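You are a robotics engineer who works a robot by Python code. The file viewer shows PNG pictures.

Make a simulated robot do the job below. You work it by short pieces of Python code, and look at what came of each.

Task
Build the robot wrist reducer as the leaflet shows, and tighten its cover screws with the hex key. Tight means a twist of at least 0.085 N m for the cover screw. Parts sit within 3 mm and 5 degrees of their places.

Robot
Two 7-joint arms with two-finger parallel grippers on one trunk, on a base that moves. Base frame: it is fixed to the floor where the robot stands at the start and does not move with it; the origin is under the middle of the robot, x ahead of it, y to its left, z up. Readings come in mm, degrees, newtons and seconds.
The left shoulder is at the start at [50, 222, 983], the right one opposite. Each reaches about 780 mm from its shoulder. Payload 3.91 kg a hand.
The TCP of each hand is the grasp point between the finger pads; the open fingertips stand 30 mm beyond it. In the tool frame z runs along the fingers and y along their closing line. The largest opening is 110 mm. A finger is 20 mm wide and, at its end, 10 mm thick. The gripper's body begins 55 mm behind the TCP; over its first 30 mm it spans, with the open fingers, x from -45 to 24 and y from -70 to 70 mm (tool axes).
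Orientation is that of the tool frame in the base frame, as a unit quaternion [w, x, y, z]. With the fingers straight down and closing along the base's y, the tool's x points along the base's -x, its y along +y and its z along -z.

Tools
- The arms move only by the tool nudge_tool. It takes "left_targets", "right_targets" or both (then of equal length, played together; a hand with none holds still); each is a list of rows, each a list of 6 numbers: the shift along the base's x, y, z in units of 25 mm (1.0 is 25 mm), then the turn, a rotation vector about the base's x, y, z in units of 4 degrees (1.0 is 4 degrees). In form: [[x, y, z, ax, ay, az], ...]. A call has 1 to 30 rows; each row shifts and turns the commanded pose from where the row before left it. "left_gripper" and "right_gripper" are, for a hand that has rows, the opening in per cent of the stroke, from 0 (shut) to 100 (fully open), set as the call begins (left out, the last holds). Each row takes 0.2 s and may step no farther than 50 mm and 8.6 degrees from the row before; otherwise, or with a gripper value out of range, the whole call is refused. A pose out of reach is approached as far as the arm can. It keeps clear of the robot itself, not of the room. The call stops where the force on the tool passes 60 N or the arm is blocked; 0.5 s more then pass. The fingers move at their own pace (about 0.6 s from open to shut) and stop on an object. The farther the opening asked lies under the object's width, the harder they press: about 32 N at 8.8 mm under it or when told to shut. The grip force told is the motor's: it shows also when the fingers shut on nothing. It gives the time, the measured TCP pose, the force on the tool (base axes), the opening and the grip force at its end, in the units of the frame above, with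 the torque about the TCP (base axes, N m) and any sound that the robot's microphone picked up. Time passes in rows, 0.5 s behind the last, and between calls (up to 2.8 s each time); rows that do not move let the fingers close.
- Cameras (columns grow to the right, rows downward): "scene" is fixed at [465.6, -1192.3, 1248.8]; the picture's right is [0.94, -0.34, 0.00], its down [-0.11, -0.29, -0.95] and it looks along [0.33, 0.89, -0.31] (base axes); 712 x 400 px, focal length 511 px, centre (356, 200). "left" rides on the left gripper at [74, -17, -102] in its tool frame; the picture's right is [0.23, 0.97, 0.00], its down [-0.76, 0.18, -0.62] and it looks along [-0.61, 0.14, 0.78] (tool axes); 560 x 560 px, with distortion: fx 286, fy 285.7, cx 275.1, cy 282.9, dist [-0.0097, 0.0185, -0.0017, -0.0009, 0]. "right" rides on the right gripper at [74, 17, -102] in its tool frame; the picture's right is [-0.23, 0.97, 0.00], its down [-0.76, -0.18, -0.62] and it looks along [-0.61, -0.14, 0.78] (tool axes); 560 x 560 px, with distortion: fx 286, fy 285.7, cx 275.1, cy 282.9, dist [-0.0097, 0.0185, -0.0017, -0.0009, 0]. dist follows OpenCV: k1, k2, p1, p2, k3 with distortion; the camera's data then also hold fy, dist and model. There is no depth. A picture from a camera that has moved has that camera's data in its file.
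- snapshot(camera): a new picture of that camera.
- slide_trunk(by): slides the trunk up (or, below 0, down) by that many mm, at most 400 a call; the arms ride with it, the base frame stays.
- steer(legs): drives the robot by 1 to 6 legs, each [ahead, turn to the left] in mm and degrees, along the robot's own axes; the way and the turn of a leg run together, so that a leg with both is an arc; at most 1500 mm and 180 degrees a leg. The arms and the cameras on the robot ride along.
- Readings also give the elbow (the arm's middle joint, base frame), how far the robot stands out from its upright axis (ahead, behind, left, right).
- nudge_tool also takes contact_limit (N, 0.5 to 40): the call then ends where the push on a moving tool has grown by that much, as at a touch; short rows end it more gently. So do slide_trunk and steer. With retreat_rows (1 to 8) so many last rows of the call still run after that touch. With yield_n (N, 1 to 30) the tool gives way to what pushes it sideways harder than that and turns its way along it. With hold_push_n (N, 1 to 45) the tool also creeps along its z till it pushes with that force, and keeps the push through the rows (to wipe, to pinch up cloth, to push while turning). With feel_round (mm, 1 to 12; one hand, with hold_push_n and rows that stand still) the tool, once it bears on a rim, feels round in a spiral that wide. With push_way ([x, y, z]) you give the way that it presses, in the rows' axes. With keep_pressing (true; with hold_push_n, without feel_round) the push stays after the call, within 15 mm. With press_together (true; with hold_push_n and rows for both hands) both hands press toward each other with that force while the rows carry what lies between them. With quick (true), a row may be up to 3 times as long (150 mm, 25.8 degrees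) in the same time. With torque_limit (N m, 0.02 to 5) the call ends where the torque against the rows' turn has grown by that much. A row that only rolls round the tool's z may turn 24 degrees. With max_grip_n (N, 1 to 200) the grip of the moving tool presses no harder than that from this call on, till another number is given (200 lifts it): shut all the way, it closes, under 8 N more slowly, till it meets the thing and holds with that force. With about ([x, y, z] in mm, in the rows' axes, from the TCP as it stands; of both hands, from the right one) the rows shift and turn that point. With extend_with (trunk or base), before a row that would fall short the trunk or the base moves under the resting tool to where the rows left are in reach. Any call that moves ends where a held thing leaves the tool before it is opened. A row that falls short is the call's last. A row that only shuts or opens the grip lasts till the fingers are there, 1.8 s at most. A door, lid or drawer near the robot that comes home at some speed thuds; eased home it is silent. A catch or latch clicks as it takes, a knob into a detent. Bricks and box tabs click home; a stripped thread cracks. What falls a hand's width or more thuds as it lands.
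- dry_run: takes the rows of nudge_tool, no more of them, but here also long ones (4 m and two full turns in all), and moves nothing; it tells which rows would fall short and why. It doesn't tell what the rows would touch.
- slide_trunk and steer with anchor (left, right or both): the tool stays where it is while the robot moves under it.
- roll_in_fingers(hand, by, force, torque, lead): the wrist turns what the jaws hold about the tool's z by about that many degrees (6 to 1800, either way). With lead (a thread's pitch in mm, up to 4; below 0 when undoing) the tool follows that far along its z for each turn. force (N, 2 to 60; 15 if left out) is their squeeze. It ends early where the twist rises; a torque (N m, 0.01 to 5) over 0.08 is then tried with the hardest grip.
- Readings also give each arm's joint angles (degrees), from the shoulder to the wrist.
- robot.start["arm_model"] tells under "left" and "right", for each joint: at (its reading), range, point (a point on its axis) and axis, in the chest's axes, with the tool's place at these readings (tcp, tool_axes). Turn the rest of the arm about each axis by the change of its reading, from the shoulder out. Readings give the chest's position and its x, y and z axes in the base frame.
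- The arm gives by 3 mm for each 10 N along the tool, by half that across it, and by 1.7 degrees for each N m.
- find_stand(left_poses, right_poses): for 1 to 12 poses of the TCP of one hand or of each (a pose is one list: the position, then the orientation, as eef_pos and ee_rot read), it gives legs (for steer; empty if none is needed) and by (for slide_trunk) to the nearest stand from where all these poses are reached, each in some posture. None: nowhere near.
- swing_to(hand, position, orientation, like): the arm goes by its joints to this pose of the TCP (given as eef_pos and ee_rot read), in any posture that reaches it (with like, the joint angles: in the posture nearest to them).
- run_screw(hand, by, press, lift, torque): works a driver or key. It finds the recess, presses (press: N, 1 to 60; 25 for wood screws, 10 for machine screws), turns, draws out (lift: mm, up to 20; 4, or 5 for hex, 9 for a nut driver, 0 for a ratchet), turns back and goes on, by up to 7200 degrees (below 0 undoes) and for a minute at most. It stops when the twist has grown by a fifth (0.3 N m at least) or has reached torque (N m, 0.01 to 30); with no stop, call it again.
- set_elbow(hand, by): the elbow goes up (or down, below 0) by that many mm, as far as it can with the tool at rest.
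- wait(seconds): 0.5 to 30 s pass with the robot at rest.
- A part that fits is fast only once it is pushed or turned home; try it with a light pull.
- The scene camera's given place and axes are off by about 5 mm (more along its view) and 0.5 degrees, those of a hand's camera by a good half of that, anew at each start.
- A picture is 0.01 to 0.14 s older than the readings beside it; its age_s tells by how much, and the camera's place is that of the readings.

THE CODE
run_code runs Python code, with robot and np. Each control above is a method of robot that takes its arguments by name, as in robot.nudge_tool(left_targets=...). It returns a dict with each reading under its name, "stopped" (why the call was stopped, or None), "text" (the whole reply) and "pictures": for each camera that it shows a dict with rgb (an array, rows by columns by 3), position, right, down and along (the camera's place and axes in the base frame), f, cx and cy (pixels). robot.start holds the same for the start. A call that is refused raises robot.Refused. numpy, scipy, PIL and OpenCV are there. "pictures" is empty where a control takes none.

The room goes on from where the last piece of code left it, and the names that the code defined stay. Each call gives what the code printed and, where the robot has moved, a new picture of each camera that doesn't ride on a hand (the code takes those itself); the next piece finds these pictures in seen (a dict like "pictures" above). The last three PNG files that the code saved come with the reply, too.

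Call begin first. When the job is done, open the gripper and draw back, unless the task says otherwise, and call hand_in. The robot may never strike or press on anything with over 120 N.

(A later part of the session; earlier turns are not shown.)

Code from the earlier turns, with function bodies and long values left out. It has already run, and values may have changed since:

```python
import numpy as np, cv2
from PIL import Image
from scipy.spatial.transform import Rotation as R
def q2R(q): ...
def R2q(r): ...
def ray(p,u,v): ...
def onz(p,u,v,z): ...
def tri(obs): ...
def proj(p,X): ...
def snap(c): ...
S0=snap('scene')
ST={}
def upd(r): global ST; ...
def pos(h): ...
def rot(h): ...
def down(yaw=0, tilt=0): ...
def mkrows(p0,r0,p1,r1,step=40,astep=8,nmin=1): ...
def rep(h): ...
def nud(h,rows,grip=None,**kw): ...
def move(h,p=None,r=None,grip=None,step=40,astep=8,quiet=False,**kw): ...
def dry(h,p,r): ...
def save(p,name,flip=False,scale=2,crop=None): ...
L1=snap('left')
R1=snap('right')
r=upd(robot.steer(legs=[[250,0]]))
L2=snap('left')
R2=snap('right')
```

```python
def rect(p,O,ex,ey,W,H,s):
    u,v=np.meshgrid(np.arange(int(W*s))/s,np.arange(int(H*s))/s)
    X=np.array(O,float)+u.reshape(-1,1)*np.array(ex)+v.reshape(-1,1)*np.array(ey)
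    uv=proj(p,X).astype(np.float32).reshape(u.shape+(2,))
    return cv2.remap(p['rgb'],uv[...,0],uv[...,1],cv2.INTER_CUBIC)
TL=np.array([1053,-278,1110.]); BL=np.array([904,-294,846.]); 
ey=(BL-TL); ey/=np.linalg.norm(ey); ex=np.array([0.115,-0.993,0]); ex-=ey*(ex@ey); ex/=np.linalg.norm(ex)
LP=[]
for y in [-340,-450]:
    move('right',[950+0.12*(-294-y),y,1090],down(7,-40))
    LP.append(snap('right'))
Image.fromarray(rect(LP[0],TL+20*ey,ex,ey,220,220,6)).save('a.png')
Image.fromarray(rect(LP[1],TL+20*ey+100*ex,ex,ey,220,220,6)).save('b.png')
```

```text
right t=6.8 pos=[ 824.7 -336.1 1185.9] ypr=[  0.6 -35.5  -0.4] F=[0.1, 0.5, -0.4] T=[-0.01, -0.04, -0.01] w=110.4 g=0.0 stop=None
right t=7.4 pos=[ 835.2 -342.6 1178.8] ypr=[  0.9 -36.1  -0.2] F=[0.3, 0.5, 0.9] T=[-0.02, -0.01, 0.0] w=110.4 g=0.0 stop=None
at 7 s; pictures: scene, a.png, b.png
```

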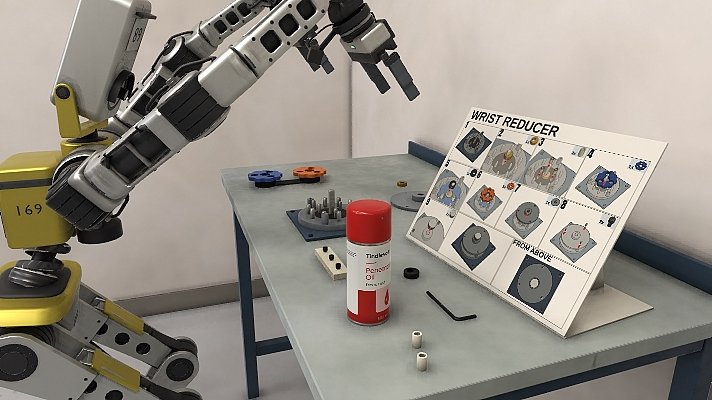

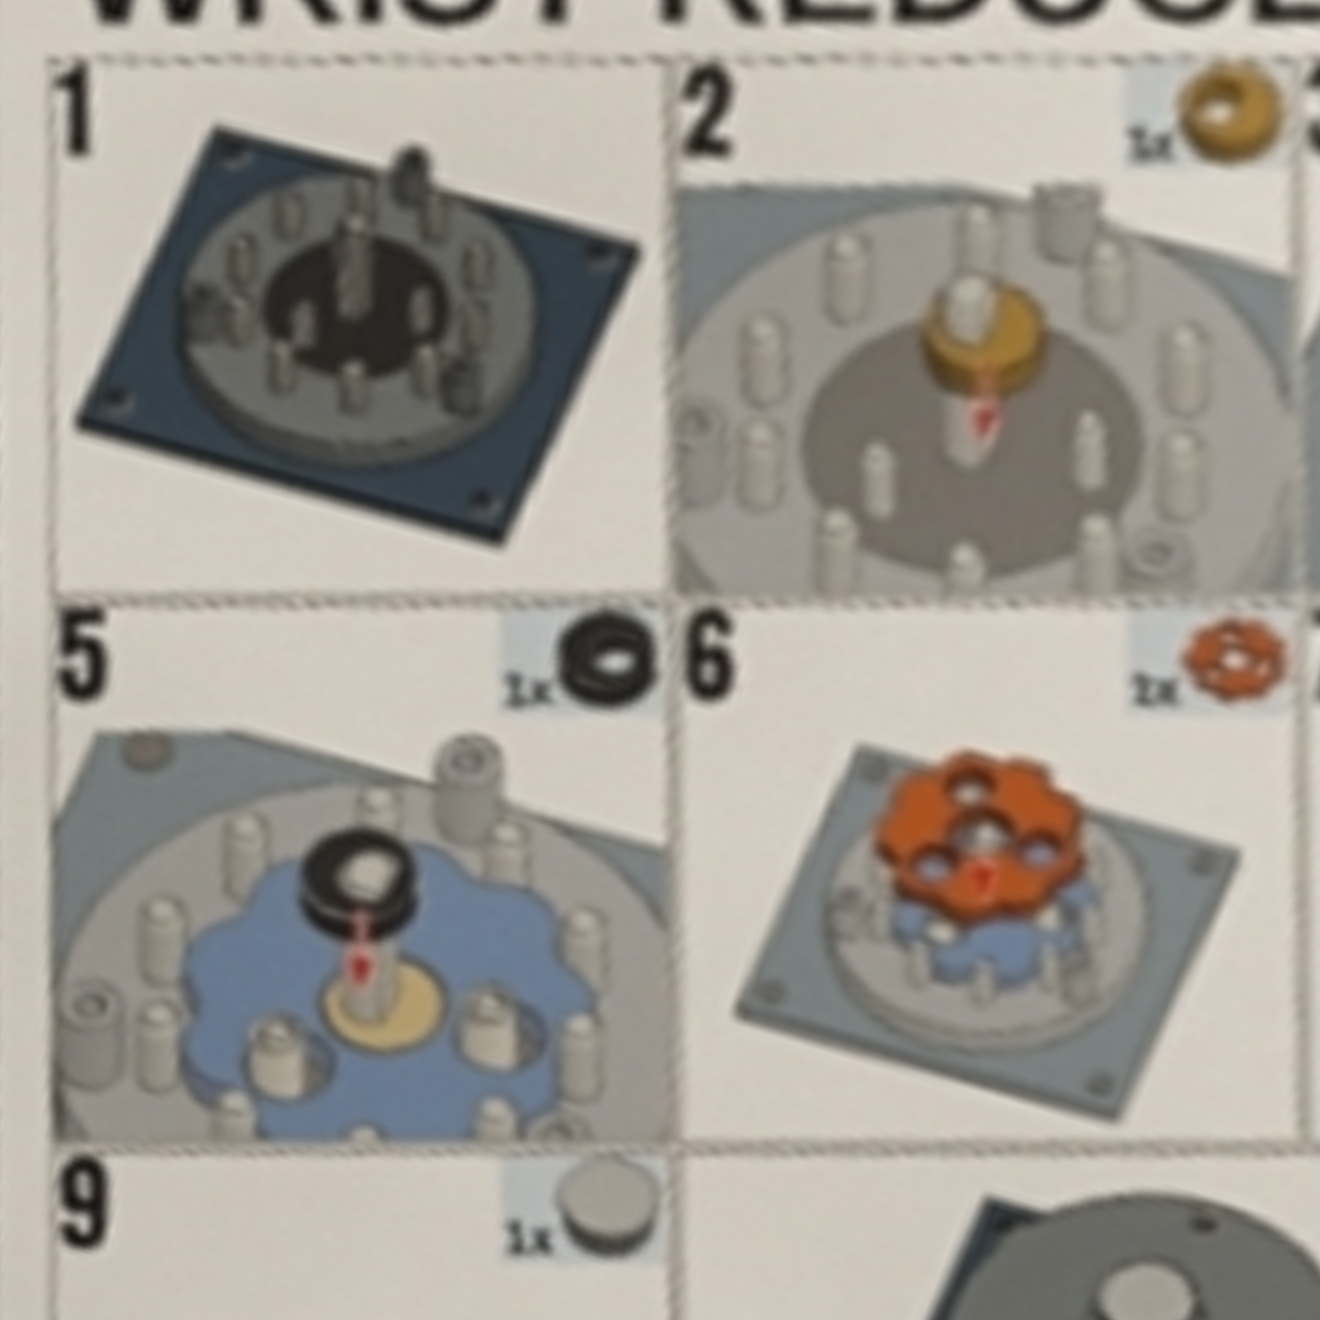

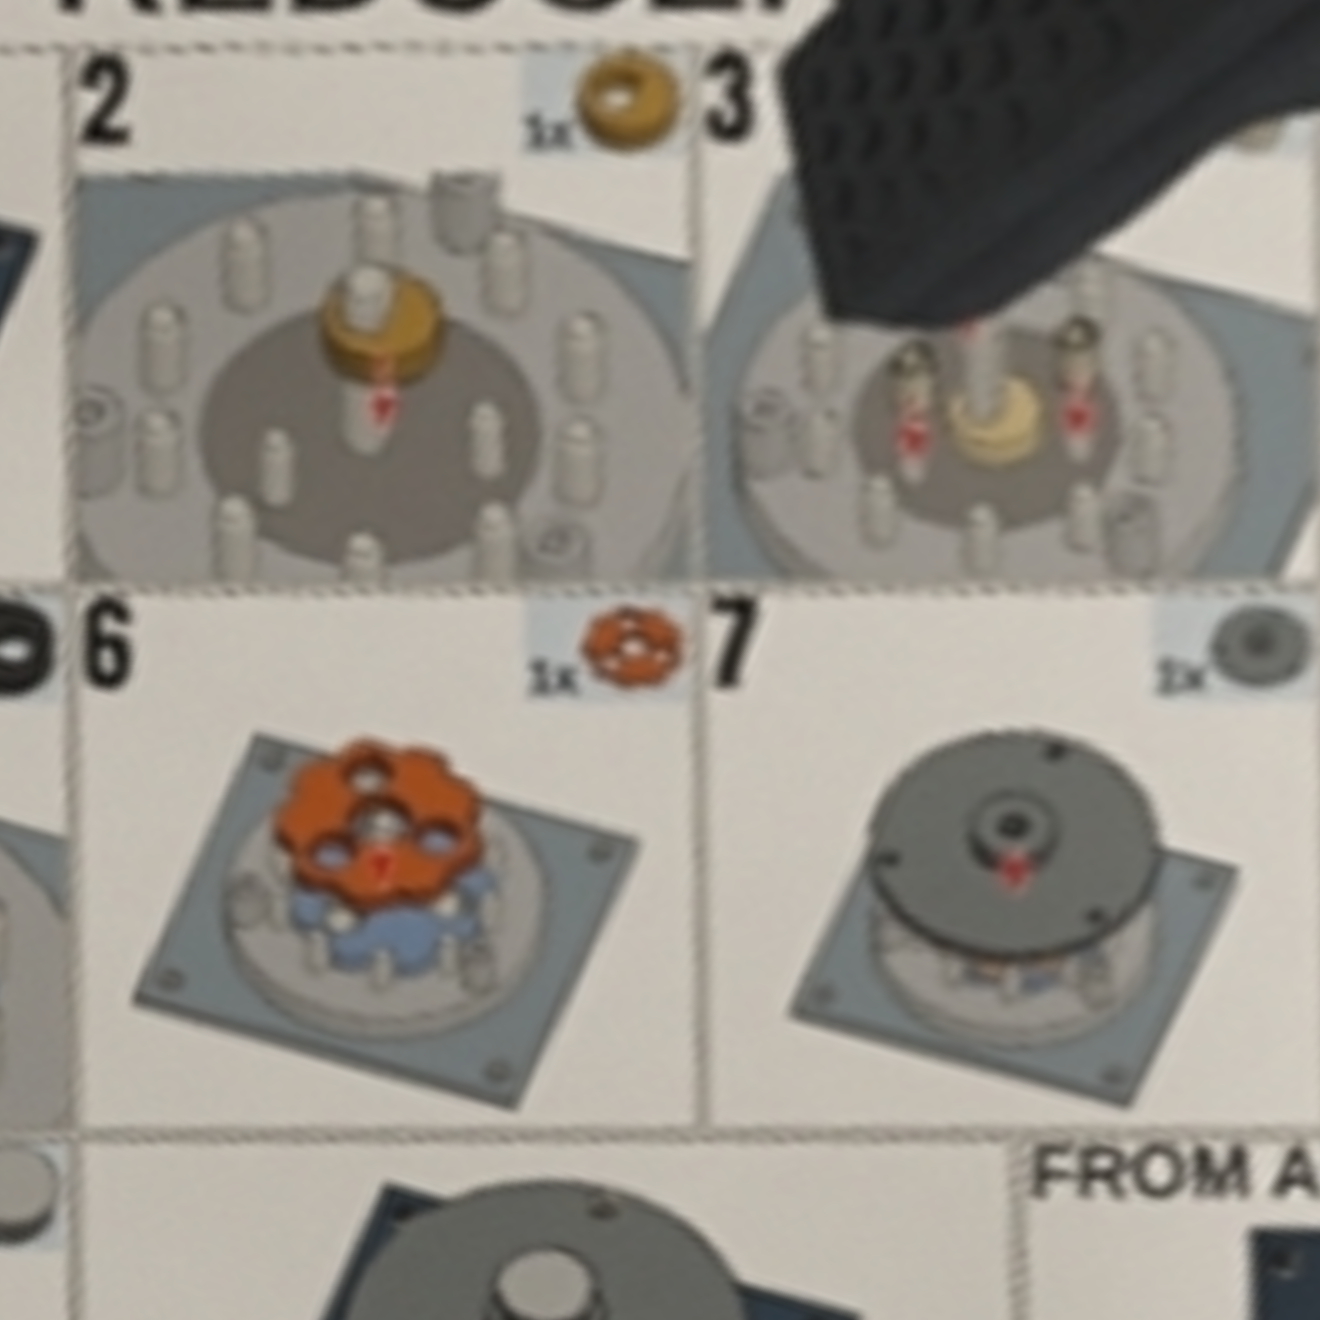

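```python
print(ST['text'])
AM=robot.start['arm_model']
def fk(h,q):
    m=AM[h]; Rm=np.eye(3); t=np.zeros(3); pts=[]; axs=[]
    for i in range(7):
        a=np.array(m['axis'][i]); a=a/np.linalg.norm(a); p=np.array(m['point'][i])
        pts.append(Rm@p+t); axs.append(Rm@a)
        Ri=R.from_rotvec(a*np.radians(q[i]-m['at'][i])).as_matrix()
        t=Rm@(p-Ri@p)+t; Rm=Rm@Ri
    T=Rm@np.array(m['tool_axes']).T
    return Rm@np.array(m['tcp'])+t, T, np.array(pts), np.array(axs)
def chest(): return np.array(ST['chest position'],float), np.array(ST['chest axes']).T
for h in ['left','right']:
    p,T,pts,ax=fk(h,ST[h+'_joint angles']); c,C=chest()
    print(C@p+c,pos(h),(R.from_matrix(C@T)*rot(h).inv()).as_rotvec(degrees=True))
    p,T,pts,ax=fk(h,[0]*7); print(p,T.round(2),pts,ax.round(2))
```

```text
clock: 7.4
left_eef_pos: [812.7, 58.6, 1198.1]
left_ee_rot: [0.3, 0.002, 0.954, -0.003]
left_force: [0.3, -0.1, 1.1]
left_ft_torque: [-0.02, 0.01, 0.03]
left_grip_width: 109.9
left_grasp_force: 0.1
left_joint angles: [138.3, 0.5, -108.1, 36.1, -67.6, 90.5, -146.3]
left_elbow: [504.1, 206.1, 1201.5]
right_eef_pos: [835.2, -342.6, 1178.8]
right_ee_rot: [0.31, -0.007, 0.951, 0.001]
right_force: [0.3, 0.5, 0.9]
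right_ft_torque: [-0.02, -0.01, 0.0]
right_grip_width: 110.4
right_grasp_force: 0.0
right_joint angles: [-49.1, 146.7, 86.7, 42.4, -86.3, 92.4, -171.7]
right_elbow: [499.2, -368.2, 1150.8]
right hand out of reach, approached as far as the arm can: row 1 (row 1: joint 2, 7 at its end (1 is at the shoulder); short by 20.0 mm and 1.0 degrees)
right joints allow a turn about the tool's z of: [340.0, 0.0]
trunk travel left (down, up): [-225.0, 257.0]
robot x, y, heading: [249.3, 1.4, -0.2]
stands out: [610.0, 293.0, 293.0, 427.0]
chest position: [253.1, -0.3, 983.4]
chest axes: [[1.0, -0.0025, 0.0002], [0.0025, 1.0, -0.0002], [-0.0002, 0.0002, 1.0]]
[ 813.7   59.9 1197.7] [ 812.7   58.6 1198.1] [ 0.1 -0.   0.2]
[  49.8  222.2 -775.6] [[-1. -0.  0.]
 [-0.  1.  0.]
 [-0.  0. -1.]] [[  50.   157.8    0. ]
 [  50.   222.2    0. ]
 [  50.   222.2  -89.3]
 [  69.9  222.2 -297.6]
 [  49.9  222.2 -389.8]
 [  49.9  222.3 -585.6]
 [  49.9  222.2 -640.6]] [[ 0. -1.  0.]
 [ 1.  0.  0.]
 [ 0. -0.  1.]
 [-0. -1. -0.]
 [-0. -0.  1.]
 [-0. -1. -0.]
 [-0. -0.  1.]]
[ 835.3 -343.5 1179.7] [ 835.2 -342.6 1178.8] [ 0.1 -0.  -0. ]
[  49.9 -222.2 -775.8] [[-1.  0. -0.]
 [ 0.  1. -0.]
 [ 0. -0. -1.]] [[  50.  -157.8    0. ]
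 [  50.  -222.2    0. ]
 [  50.  -222.2  -89.3]
 [  69.9 -222.2 -297.7]
 [  50.  -222.2 -389.9]
 [  49.9 -222.2 -585.8]
 [  49.9 -222.2 -640.8]] [[ 0. -1.  0.]
 [-1.  0.  0.]
 [-0.  0. -1.]
 [-0. -1.  0.]
 [-0. -0. -1.]
 [-0. -1.  0.]
 [-0. -0. -1.]]
at 7 s; pictures: none, as the robot has not moved
```

```python
from scipy.optimize import least_squares
def ik(h,p,r,q0=None,ch=None,w=0.02,qref=None):
    c,C=chest() if ch is None else ch
    pt=C.T@(np.array(p,float)-c); Rt=C.T@r.as_matrix()
    rg=np.array(AM[h]['range']); mid=rg.mean(1); half=(rg[:,1]-rg[:,0])/2
    def f(q):
        pp,T,pts,ax=fk(h,q)
        e=R.from_matrix(T@Rt.T).as_rotvec(degrees=True)
        reg=((q-mid)/half)**3*w*10 if qref is None else (q-np.array(qref))*w*0.1
        return np.r_[pp-pt,e*3,reg]
    q0=np.clip(np.array(q0 if q0 is not None else [30,30,0,60,0,-60,0],float),rg[:,0]+.1,rg[:,1]-.1)
    s=least_squares(f,q0,bounds=(rg[:,0],rg[:,1]),max_nfev=60)
    pp,T,pts,ax=fk(h,s.x)
    return s.x, float(np.linalg.norm(s.fun[:6])), C@pts[3]+c, float(np.min(np.minimum(s.x-rg[:,0],rg[:,1]-s.x)))
def chs(x,y,z,yaw=0): return np.array([x,y,z],float), R.from_euler('z',yaw,degrees=True).as_matrix()
for ch in [chs(253,0,983),chs(330,0,1130),chs(330,0,1200)]:
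    print(ch[0])
    for h,p,r in [('right',[787,-147,930],down(0)),('right',[787,-147,1050],down(0)),('right',[787,-147,930],down(90)),('right',[787,-147,930],down(-90)),('left',[787,-147,930],down(0)),('right',[950,-450,1090],down(7,-40)),('right',[730,-705,880],down(0))]:
        print(h,p,ik(h,p,r,ch=ch))
```

```text
[253.   0. 983.]
right [787, -147, 930] (array([  98.2,   23.9,  -76.1,   67.7,   90.5, -108.7,   44.8]), 0.008484673587183163, array([ 579.4, -325.2, 1027.5]), 6.299086381320521)
right [787, -147, 1050] (array([ 120.4,   15.2,  -96.1,   47. ,  110.7, -111.2,   34.2]), 0.0035561401918966142, array([ 556.4, -280.9, 1129.1]), 3.754657650529367)
right [787, -147, 930] (array([  98.1,   23.9,  -76. ,   67.8,   90.5, -108.7,  -45.2]), 0.00828801792273941, array([ 579.5, -325.2, 1027.3]), 6.252815370550081)
right [787, -147, 930] (array([  98.5,   24. ,  -76.7,   67.7,   91. , -108.4,  134.8]), 0.008486317272792537, array([ 579.1, -325.5, 1028.8]), 6.59908378060635)
left [787, -147, 930] (array([106.2, -23. , -90. ,  25.6, 101.7, -93.2,  49.7]), 30.120336745339916, array([ 558.6,   87.6, 1057.1]), 1.731276455529951e-09)
right [950, -450, 1090] (array([111.7,  24.9, -37.5,   7.8,  47.8, -73.5, -26.4]), 30.517275984037873, array([ 552.8, -336.3, 1099.6]), 5.803026706766673)
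right [730, -705, 880] (array([ 96. ,  48.2,  -1.9,   7.8,  -2.6, -91.3, -48.7]), 42.4608726272799, array([ 498.8, -443.6, 1023.6]), 5.8078981384563715)
[ 330.    0. 1130.]
right [787, -147, 930] (array([  67.4,   33.2,  -61.5,   98.1,   72.8, -107.4,   57.6]), 0.010980297863040715, array([ 622.6, -370.3, 1039.4]), 7.571521697340003)
right [787, -147, 1050] (array([  96.8,   35.3,  -78.6,   94.1,   96.8, -104.8,   60.2]), 0.0018134246878142124, array([ 631.9, -378.4, 1164. ]), 10.156470534466465)
right [787, -147, 930] (array([  67.6,   33.3,  -61.8,   98.1,   73. , -107.2,  -32.3]), 0.01046015357613796, array([ 622.7, -370.8, 1040.4]), 7.788601489022938)
right [787, -147, 930] (array([  68. ,   33.4,  -62.2,   98.1,   73.3, -106.9,  147.7]), 0.002160501438908719, array([ 622.9, -371.4, 1041.8]), 8.102482011832365)
left [787, -147, 930] (array([ 89.9, -18.2, -92.3,  48.9,  91.4, -88.2,  67.1]), 0.0005397827119577004, array([ 656.5,  110.4, 1128.5]), 4.813918520276939)
right [950, -450, 1090] (array([ 68.8,  39.9, -12.5,  62.7,  45.2, -91. , -13.7]), 0.005996888787950693, array([ 602.6, -409.8, 1064.6]), 24.000924062777116)
right [730, -705, 880] (array([ 73.9,  54.9, -15.7,   7.8,  28.5, -85.7, -52.1]), 8.187952123976629, array([ 554.2, -462.5, 1099.7]), 5.807417586505056)
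[ 330.    0. 1200.]
right [787, -147, 930] (array([  50.4,   27.9,  -50.2,   96. ,   55.8, -108.8,   49.9]), 0.009230549202711375, array([ 596.5, -347.8, 1037.6]), 6.1577395553383525)
right [787, -147, 1050] (array([  82.2,   35.7,  -72.1,   97.6,   85.4, -104. ,   60.4]), 0.0073709917522329525, array([ 631.3, -380.5, 1172. ]), 11.007855245965558)
right [787, -147, 930] (array([  51.4,   28.6,  -51.6,   96.1,   57. , -107.9,  -39.4]), 0.006634368747614338, array([ 597.8, -350.8, 1041.8]), 7.091065038831303)
right [787, -147, 930] (array([  50.6,   28. ,  -50.4,   96. ,   56. , -108.7,  140. ]), 0.0013061479061081262, array([ 596.8, -348.4, 1038.5]), 6.342896424657511)
left [787, -147, 930] (array([ 79.5, -19.3, -91.1,  45.6,  81.2, -84.7,  65.4]), 0.0005832544536595254, array([ 649.7,  105.3, 1149.5]), 3.745099377981056)
right [950, -450, 1090] (array([ 56.7,  31.9,   3.7,  66.7,  33.4, -89.8, -20.5]), 0.0005432120449330165, array([ 601.6, -380.6, 1078.4]), 25.239011167518342)
right [730, -705, 880] (array([ 63. ,  52.9,  -8.3,   7.8,  29.5, -77. , -52. ]), 15.804819654663829, array([ 550.9, -457.9, 1134.9]), 5.8046171563376605)
at 7 s; pictures: none, as the robot has not moved
```

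```python
r=upd(robot.slide_trunk(by=190)); print(r['stopped'],chest()[0],pos('right'),pos('left'))
def swing(h,p,r,like=None):
    q,e,el,m=ik(h,p,r,q0=like)
    print('ik',q,round(e,2),el,round(m,1))
    if e>2: print('no'); return
    res=upd(robot.swing_to(hand=h,position=list(map(float,p)),orientation=R2q(r),like=list(map(float,q))))
    rep(h); print(ST[h+'_joint angles'],ST[h+'_elbow'])
    return res
try:
    swing('right',[760,-300,1250],down(0,-25))
except robot.Refused as e: print(e)
try:
    swing('left',[760,250,1250],down(0,-25))
except robot.Refused as e: print(e)
```

```text
None [ 251.8   -0.6 1172.8] [ 834.2 -344.1 1367.9] [ 813.5   60.1 1387.4]
ik [ 108.1   49.1  -67.    84.7   83.7 -107.2   33.7] 0.01 [ 496.8 -436.3 1245.2] 7.8
it found no way there; nothing moved
ik [ 113.    45.3  -74.4   86.7   87.7 -104.1   41.1] 0.01 [ 506.1  418.8 1264.8] 10.9
left t=15.6 pos=[ 760.5  250.1 1249.7] ypr=[  0.1 -25.3   0.1] F=[0.2, 0.4, -0.6] T=[-0.06, 0.0, 0.01] w=109.9 g=0.2 stop=None
[111.9, 45.2, -72.9, 87.1, 86.6, -104.6, 41.4] [508.0, 419.0, 1263.8]
at 16 s; pictures: scene
```

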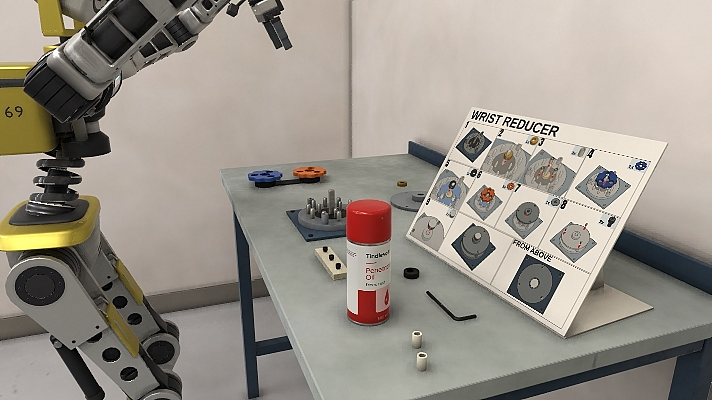

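```python
q0=np.array(ST['right_joint angles']); q1=np.array([108.1,49.1,-67,84.7,83.7,-107.2,33.7])
c,C=chest()
for s in np.linspace(0,1,11):
    q=q0+(q1-q0)*s; p,T,pts,ax=fk('right',q)
    print(round(s,1),C@p+c,C@pts[5]+c,C@pts[3]+c,T[:,2])
```

```text
0.0 [ 833.9 -344.7 1368.8] [ 721.9 -345.8 1522.3] [ 497.8 -370.8 1341.9] [ 0.6  0.  -0.8]
0.1 [ 804.3 -399.4 1469.6] [ 640.1 -423.3 1562.2] [ 432.7 -413.2 1361.5] [ 0.9  0.1 -0.5]
0.2 [ 747.6 -470.9 1551.5] [ 560.7 -502.8 1563.5] [ 369.8 -450.7 1353.2] [ 1.   0.2 -0.1]
0.3 [ 675.5 -563.6 1596.1] [ 498.6 -575.5 1527.9] [ 320.8 -481.5 1320.6] [0.9 0.1 0.4]
0.4 [ 612.6 -668.9 1583.4] [ 468.5 -630.3 1465.6] [ 294.7 -504.2 1272.5] [ 0.8 -0.2  0.6]
0.5 [ 593.2 -757.9 1508.8] [ 478.7 -656.7 1395.9] [ 296.  -517.4 1220.9] [ 0.6 -0.5  0.6]
0.6 [ 638.9 -788.  1399.4] [ 525.  -647.4 1341.3] [ 322.9 -520.5 1178.7] [ 0.6 -0.7  0.3]
0.7 [ 729.6 -728.5 1303.3] [ 590.4 -600.2 1319.4] [ 368.2 -513.3 1156.7] [ 0.7 -0.7 -0.1]
0.8 [ 806.9 -589.4 1252.8] [ 650.4 -519.1 1334.5] [ 420.6 -496.2 1161. ] [ 0.8 -0.4 -0.4]
0.9 [ 818.4 -424.8 1242.4] [ 683.4 -414.4 1375.7] [ 467.3 -470.1 1192.3] [ 0.7 -0.1 -0.7]
1.0 [ 760.1 -300.2 1249.8] [ 679.9 -300.3 1422.1] [ 496.7 -436.5 1245.2] [ 0.4  0.  -0.9]
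at 16 s; pictures: none, as the robot has not moved
```

```python
for s in [0.25,0.5,0.75,1.0]:
    c,C=chest(); q=q0+(q1-q0)*s; p,T,pts,ax=fk('right',q)
    try:
        upd(robot.swing_to(hand='right',position=list(map(float,C@p+c)),orientation=R2q(R.from_matrix(C@T)),like=list(map(float,q))))
        rep('right'); print(q,ST['right_joint angles'])
    except robot.Refused as e: print(s,e); break
```

```text
right t=17.6 pos=[ 712.9 -515.  1579.1] ypr=[-82.9  -5.4  99.4] F=[-0.6, -0.7, 0.3] T=[0.0, 0.01, 0.0] w=110.4 g=0.1 stop=None
[  -9.8  122.2   48.3   53.   -43.9   42.5 -120.3] [-9.3, 122.0, 47.4, 53.6, -43.4, 41.9, -120.3]
0.5 it found no way there; nothing moved
at 18 s; pictures: scene
```

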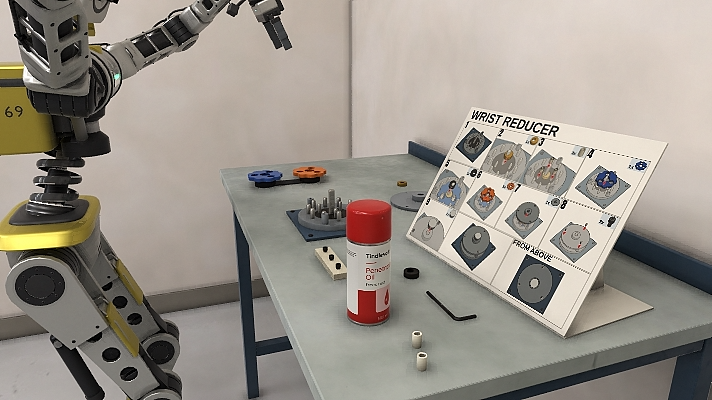

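```python
def swingq(h,q):
    c,C=chest(); p,T,pts,ax=fk(h,q)
    try:
        upd(robot.swing_to(hand=h,position=list(map(float,C@p+c)),orientation=R2q(R.from_matrix(C@T)),like=list(map(float,q))))
        rep(h); print(q,ST[h+'_joint angles']); return True
    except robot.Refused as e: print(e); return False
for s in [0.4,0.6,0.7,0.8,1.0]:
    print(s); swingq('right',q0+(q1-q0)*s)
```

```text
0.4
it found no way there; nothing moved
0.6
right t=20.5 pos=[ 639.7 -787.3 1400.5] ypr=[  38.     3.2 -107.9] F=[0.0, -0.5, 0.1] T=[-0.01, 0.02, 0.0] w=110.4 g=0.0 stop=None
[ 45.2  88.1  -5.5  67.8  15.7 -27.4 -48.4] [27.6, 96.2, 0.3, 67.7, 11.6, -25.5, -30.9]
0.7
right t=22.1 pos=[ 731.3 -727.7 1300.7] ypr=[ 44.2 -33.4 -84.4] F=[-0.1, -0.1, 0.3] T=[0.03, 0.02, 0.01] w=110.4 g=0.1 stop=None
[ 60.9  78.3 -20.9  72.   32.7 -47.3 -27.9] [57.1, 78.0, -17.3, 72.7, 31.6, -47.0, -27.3]
0.8
right t=23.3 pos=[ 807.7 -589.  1256.6] ypr=[ 25.3 -53.6 -43.3] F=[0.2, 0.7, -0.1] T=[0.03, 0.0, 0.03] w=110.4 g=0.0 stop=None
[ 76.7  68.6 -36.3  76.3  49.7 -67.3  -7.4] [77.6, 67.9, -36.1, 75.8, 49.3, -68.3, -7.7]
1.0
right t=25.0 pos=[ 759.1 -299.8 1249.8] ypr=[ -0.4 -25.1   0.1] F=[0.4, 0.1, 0.8] T=[0.0, 0.03, -0.03] w=110.4 g=0.0 stop=None
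[ 108.1   49.1  -67.    84.7   83.7 -107.2   33.7] [106.4, 49.0, -64.5, 85.3, 82.4, -108.3, 34.0]
at 25 s; pictures: scene
```

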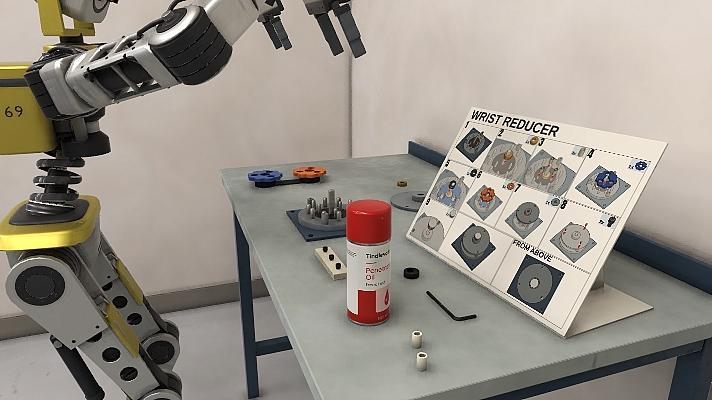

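```python
r=upd(robot.steer(legs=[[100,0]])); print(r['stopped'],chest()[0])
def short():
    for l in ST['text'].split('\n'):
        if any(k in l for k in ['reach','short','sound','heard','stopped','Stopped','touch','felt','thud','click']): print('  !',l)
_rep=rep
def rep(h): _rep(h); short()
LP=[]
for y,z,x in [(-450,1150,960),(-560,1150,960)]:
    move('right',[x+0.12*(-294-y),y,z],down(0,-40)); print(ST['right_elbow'])
    LP.append(snap('right'))
Image.fromarray(rect(LP[0],TL+20*ey+100*ex,ex,ey,220,220,6)).save('a.png')
Image.fromarray(rect(LP[1],TL+20*ey+210*ex,ex,ey,220,220,6)).save('b.png')
```

```text
None [ 351.1   -0.9 1172.5]
right t=28.1 pos=[ 981.  -447.3 1152. ] ypr=[  0.2 -39.8   0. ] F=[-1.3, 0.4, 0.1] T=[0.02, 0.0, 0.01] w=110.4 g=0.1 stop=None
[594.4, -452.4, 1184.0]
right t=29.7 pos=[ 989.  -560.9 1147.9] ypr=[ -0.4 -40.5   0.2] F=[-0.4, 0.0, -0.2] T=[-0.01, 0.01, 0.02] w=110.4 g=0.1 stop=None
[636.9, -390.4, 1235.1]
at 30 s; pictures: scene, a.png, b.png
```

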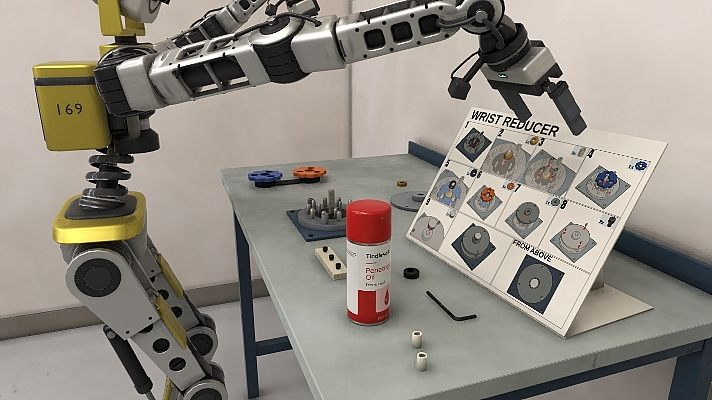

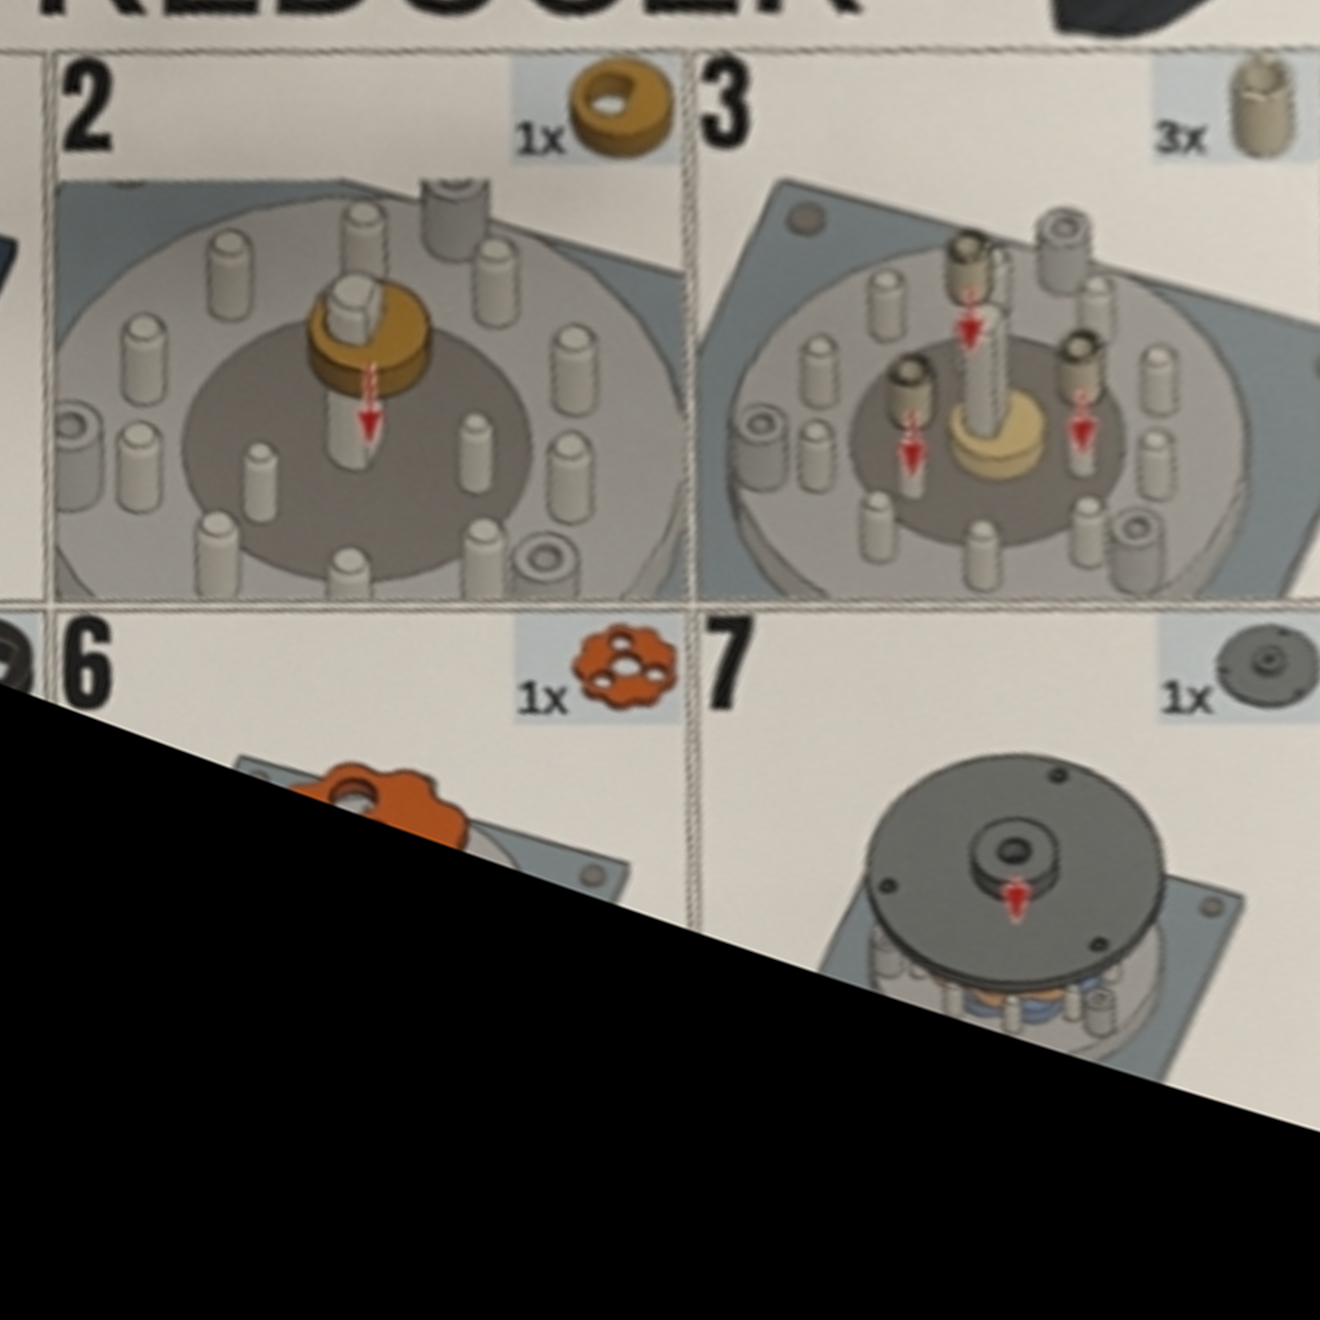

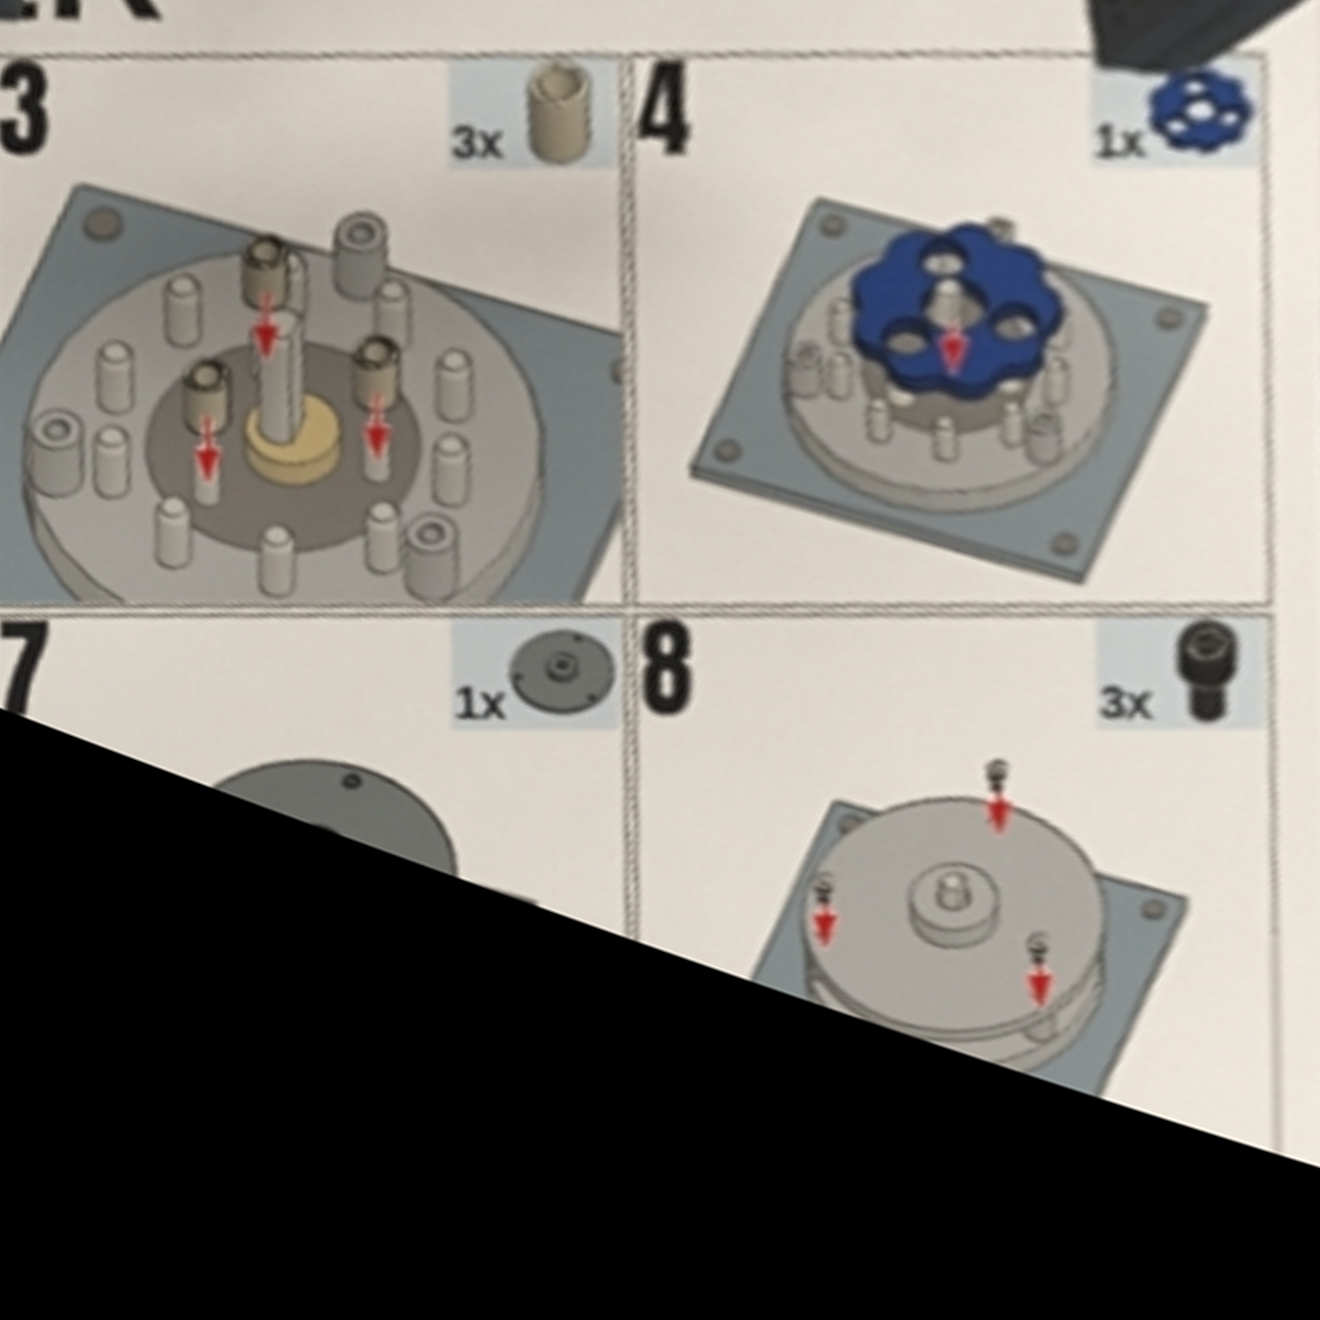

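```python
move('right',[940,-400,1090],down(0,-20)); print(ST['right_elbow'])
P=snap('right')
Image.fromarray(rect(P,TL+110*ey,ex,ey,250,200,5.5)).save('a.png')
move('right',[800,-170,1090],down(0,-10)); print(ST['right_elbow'])
move('right',[800,-170,1000],down(0,0)); print(ST['right_elbow'])
P=snap('right'); save(P,'b',True,2.5,(0,0,560,350)); H1=P
```

```text
right t=32.1 pos=[ 938.3 -400.7 1088.1] ypr=[  0.6 -19.7  -0.1] F=[-0.4, 0.5, 0.4] T=[0.0, 0.03, 0.02] w=110.4 g=0.1 stop=None
[604.4, -442.5, 1178.8]
right t=34.2 pos=[ 799.9 -172.7 1091.1] ypr=[ -0.3 -10.   -0.2] F=[0.7, 0.3, -0.1] T=[0.0, -0.06, 0.06] w=110.4 g=0.0 stop=None
[630.9, -408.3, 1191.6]
right t=35.2 pos=[ 801.7 -170.8  998.8] ypr=[-0.  -0.1  0.1] F=[-0.1, 1.2, 0.5] T=[-0.06, -0.01, -0.04] w=110.4 g=0.1 stop=None
[634.6, -404.7, 1150.0]
at 35 s; pictures: scene, a.png, b.png
```

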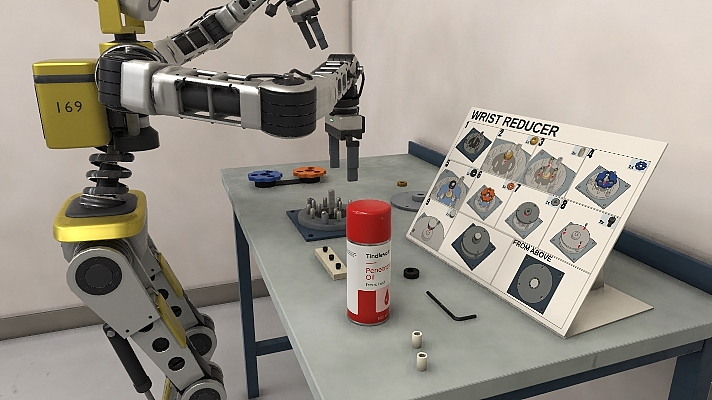

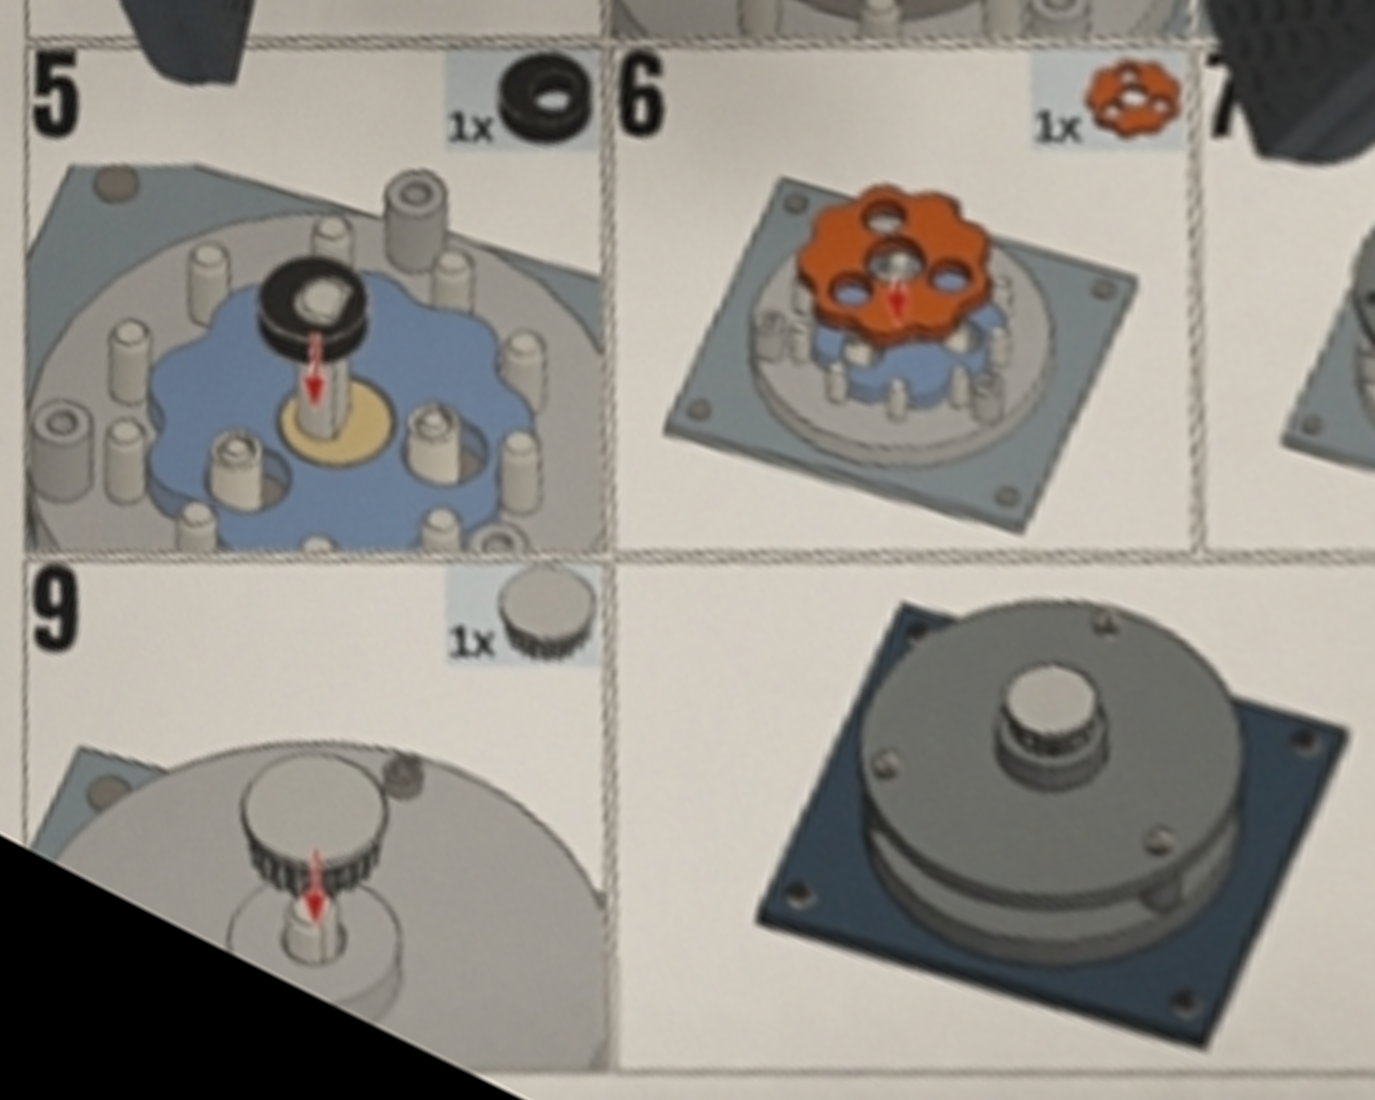

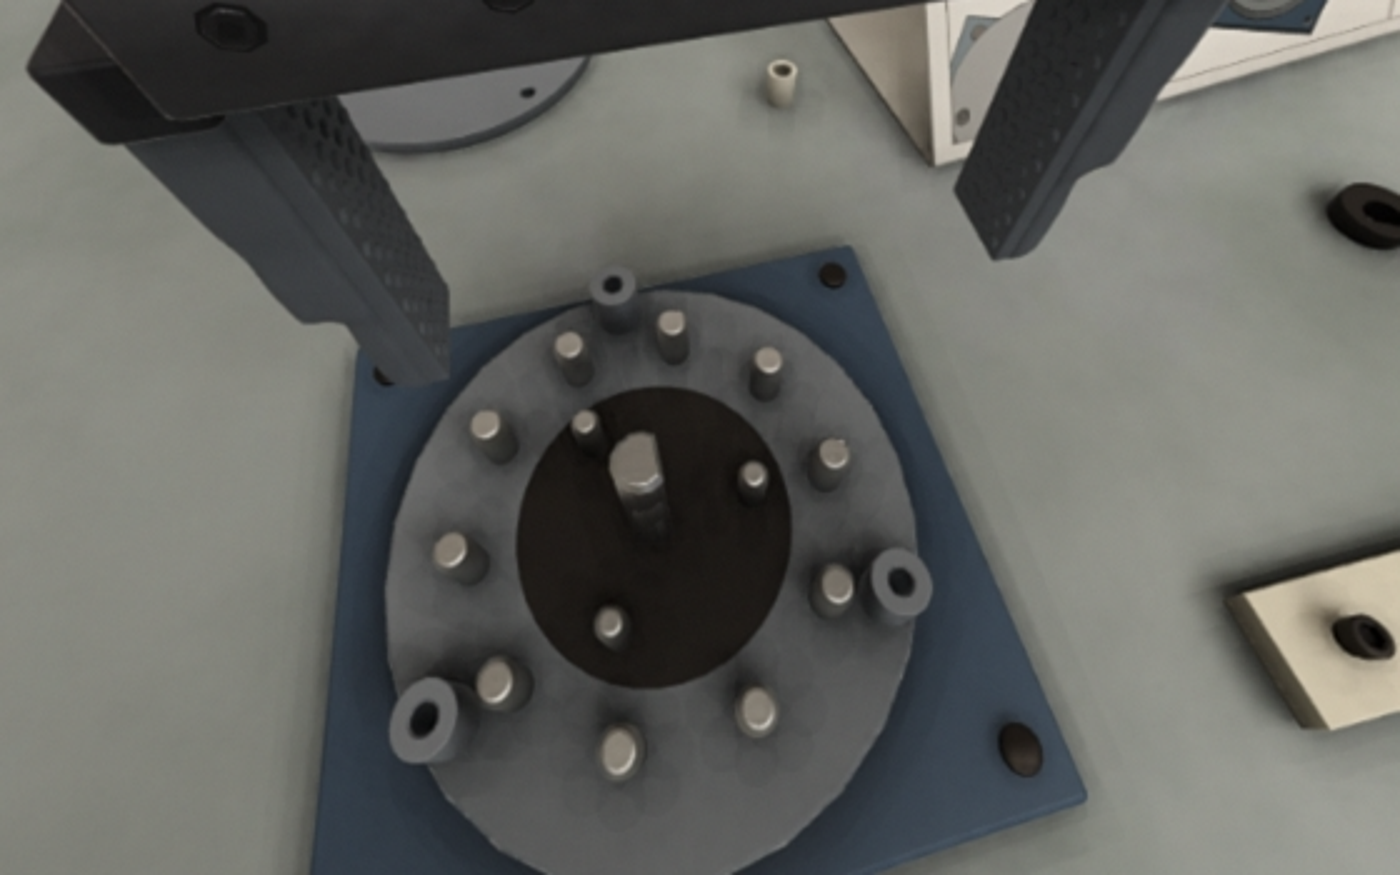

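```python
np.set_printoptions(precision=2)
def look(h):
    upd(robot.wait(seconds=0.5))
    p=dict(snap(h)); p['tp']=pos(h); p['tr']=rot(h); p['h']=h
    return p
def camtool(p):
    Rt=p['tr'].as_matrix(); Rc=np.stack([p['right'],p['down'],p['along']],1)
    return Rt.T@(np.array(p['position'])-p['tp']), Rt.T@Rc
CV=[]
C0=np.array([787,-147.])
for yaw,z,tilt,off in [(0,975,0,15),(45,975,0,15),(90,975,0,15),(135,985,0,15),(60,1010,0,25),(-45,975,0,15),(-90,975,0,15),(-30,1000,10,25),(0,980,-20,0)]:
    o=R.from_euler('z',yaw,degrees=True).apply([off,0,0])
    move('right',[C0[0]+o[0],C0[1]+o[1],z],down(yaw,tilt))
    p=look('right'); CV.append(p); t,Rr=camtool(p); print(t,R.from_matrix(Rr).as_rotvec(degrees=True),ST['right_joint angles'],ST['right_elbow'])
def sheet(ims,name,cols=3):
    h,w=ims[0].shape[:2]; rows=(len(ims)+cols-1)//cols
    S=np.zeros((rows*h,cols*w,3),np.uint8)
    for i,m in enumerate(ims): S[i//cols*h:(i//cols+1)*h,i%cols*w:(i%cols+1)*w]=m
    Image.fromarray(S).save(name+'.png')
sheet([p['rgb'][:350] for p in CV],'a')
```

```text
right t=35.9 pos=[ 803.1 -146.6  974.3] ypr=[-0.   -0.11  0.11] F=[-0.4, -0.7, 0.5] T=[0.01, 0.0, -0.02] w=110.4 g=0.1 stop=None
[  73.99   15.52 -104.09] [-27.4  -34.59  98.66] [79.4, 37.2, -78.4, 99.4, 82.4, -96.2, 60.8] [645.1, -388.1, 1135.1]
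right t=38.3 pos=[ 797.4 -133.9  977.2] ypr=[45.03  0.19 -0.17] F=[-0.2, 0.0, 0.3] T=[0.02, -0.02, 0.02] w=110.4 g=0.1 stop=None
[  73.21   16.62 -102.88] [-27.27 -34.62  98.68] [80.7, 35.4, -80.3, 99.8, 83.2, -95.8, 18.2] [651.6, -380.4, 1143.7]
right t=40.5 pos=[ 786.9 -129.6  973.5] ypr=[90.16  0.16 -0.16] F=[0.7, 0.0, 0.5] T=[0.03, 0.02, -0.04] w=110.4 g=0.0 stop=None
[  75.52   16.46 -103.22] [-27.3  -34.48  98.66] [81.3, 36.3, -82.1, 102.7, 83.6, -94.2, -24.6] [647.7, -386.6, 1144.2]
right t=42.6 pos=[ 776.5 -138.2  986.8] ypr=[134.97  -0.17   0.19] F=[-0.2, -0.3, 0.3] T=[-0.01, -0.01, 0.0] w=110.4 g=0.1 stop=None
[  74.9    18.06 -102.48] [-27.27 -34.55  98.81] [82.3, 38.4, -81.3, 105.7, 85.5, -95.4, -68.5] [642.5, -394.3, 1150.0]
right t=45.5 pos=[ 800.3 -126.  1010.6] ypr=[59.9   0.17 -0.3 ] F=[-0.2, 0.1, 0.0] T=[0.0, 0.02, -0.06] w=110.4 g=0.1 stop=None
[  74.39   17.2  -102.77] [-27.48 -34.58  98.64] [87.0, 34.1, -81.7, 99.0, 88.3, -97.0, 4.4] [659.2, -376.1, 1165.5]
right t=49.1 pos=[ 795.7 -158.1  972.9] ypr=[-45.18  -0.15  -0.06] F=[-0.2, 0.3, 0.0] T=[0.02, -0.03, -0.01] w=110.4 g=0.1 stop=None
[  73.42   17.53 -103.01] [-27.37 -34.39  98.74] [79.4, 39.5, -79.2, 101.6, 82.7, -95.5, 105.7] [637.7, -397.3, 1140.9]
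right t=51.1 pos=[ 788.6 -161.6  976.9] ypr=[-90.16  -0.08   0.08] F=[-0.3, -0.1, -0.1] T=[0.0, -0.03, -0.04] w=110.4 g=0.0 stop=None
[  71.6    17.16 -102.22] [-27.46 -34.49  98.8 ] [78.5, 40.9, -77.4, 103.8, 82.7, -96.8, 151.2] [633.2, -406.4, 1131.6]
right t=53.6 pos=[ 808.4 -156.9  997.6] ypr=[-30.09  10.     0.52] F=[-0.3, 0.0, 0.6] T=[-0.02, 0.0, 0.0] w=110.4 g=0.0 stop=None
[  72.77   18.63 -100.81] [-27.35 -34.66  98.74] [80.5, 37.3, -75.1, 91.2, 92.6, -100.0, 83.9] [648.7, -387.8, 1140.9]
right t=55.6 pos=[ 786.6 -146.1  980.1] ypr=[  0.24 -19.81  -0.04] F=[0.2, -0.1, -0.3] T=[0.02, -0.02, -0.02] w=110.4 g=0.0 stop=None
[  72.13   15.98 -102.41] [-27.5  -34.48  98.85] [81.0, 44.4, -82.9, 119.2, 65.7, -88.2, 73.6] [624.1, -417.5, 1141.9]
at 56 s; pictures: scene, a.png
```

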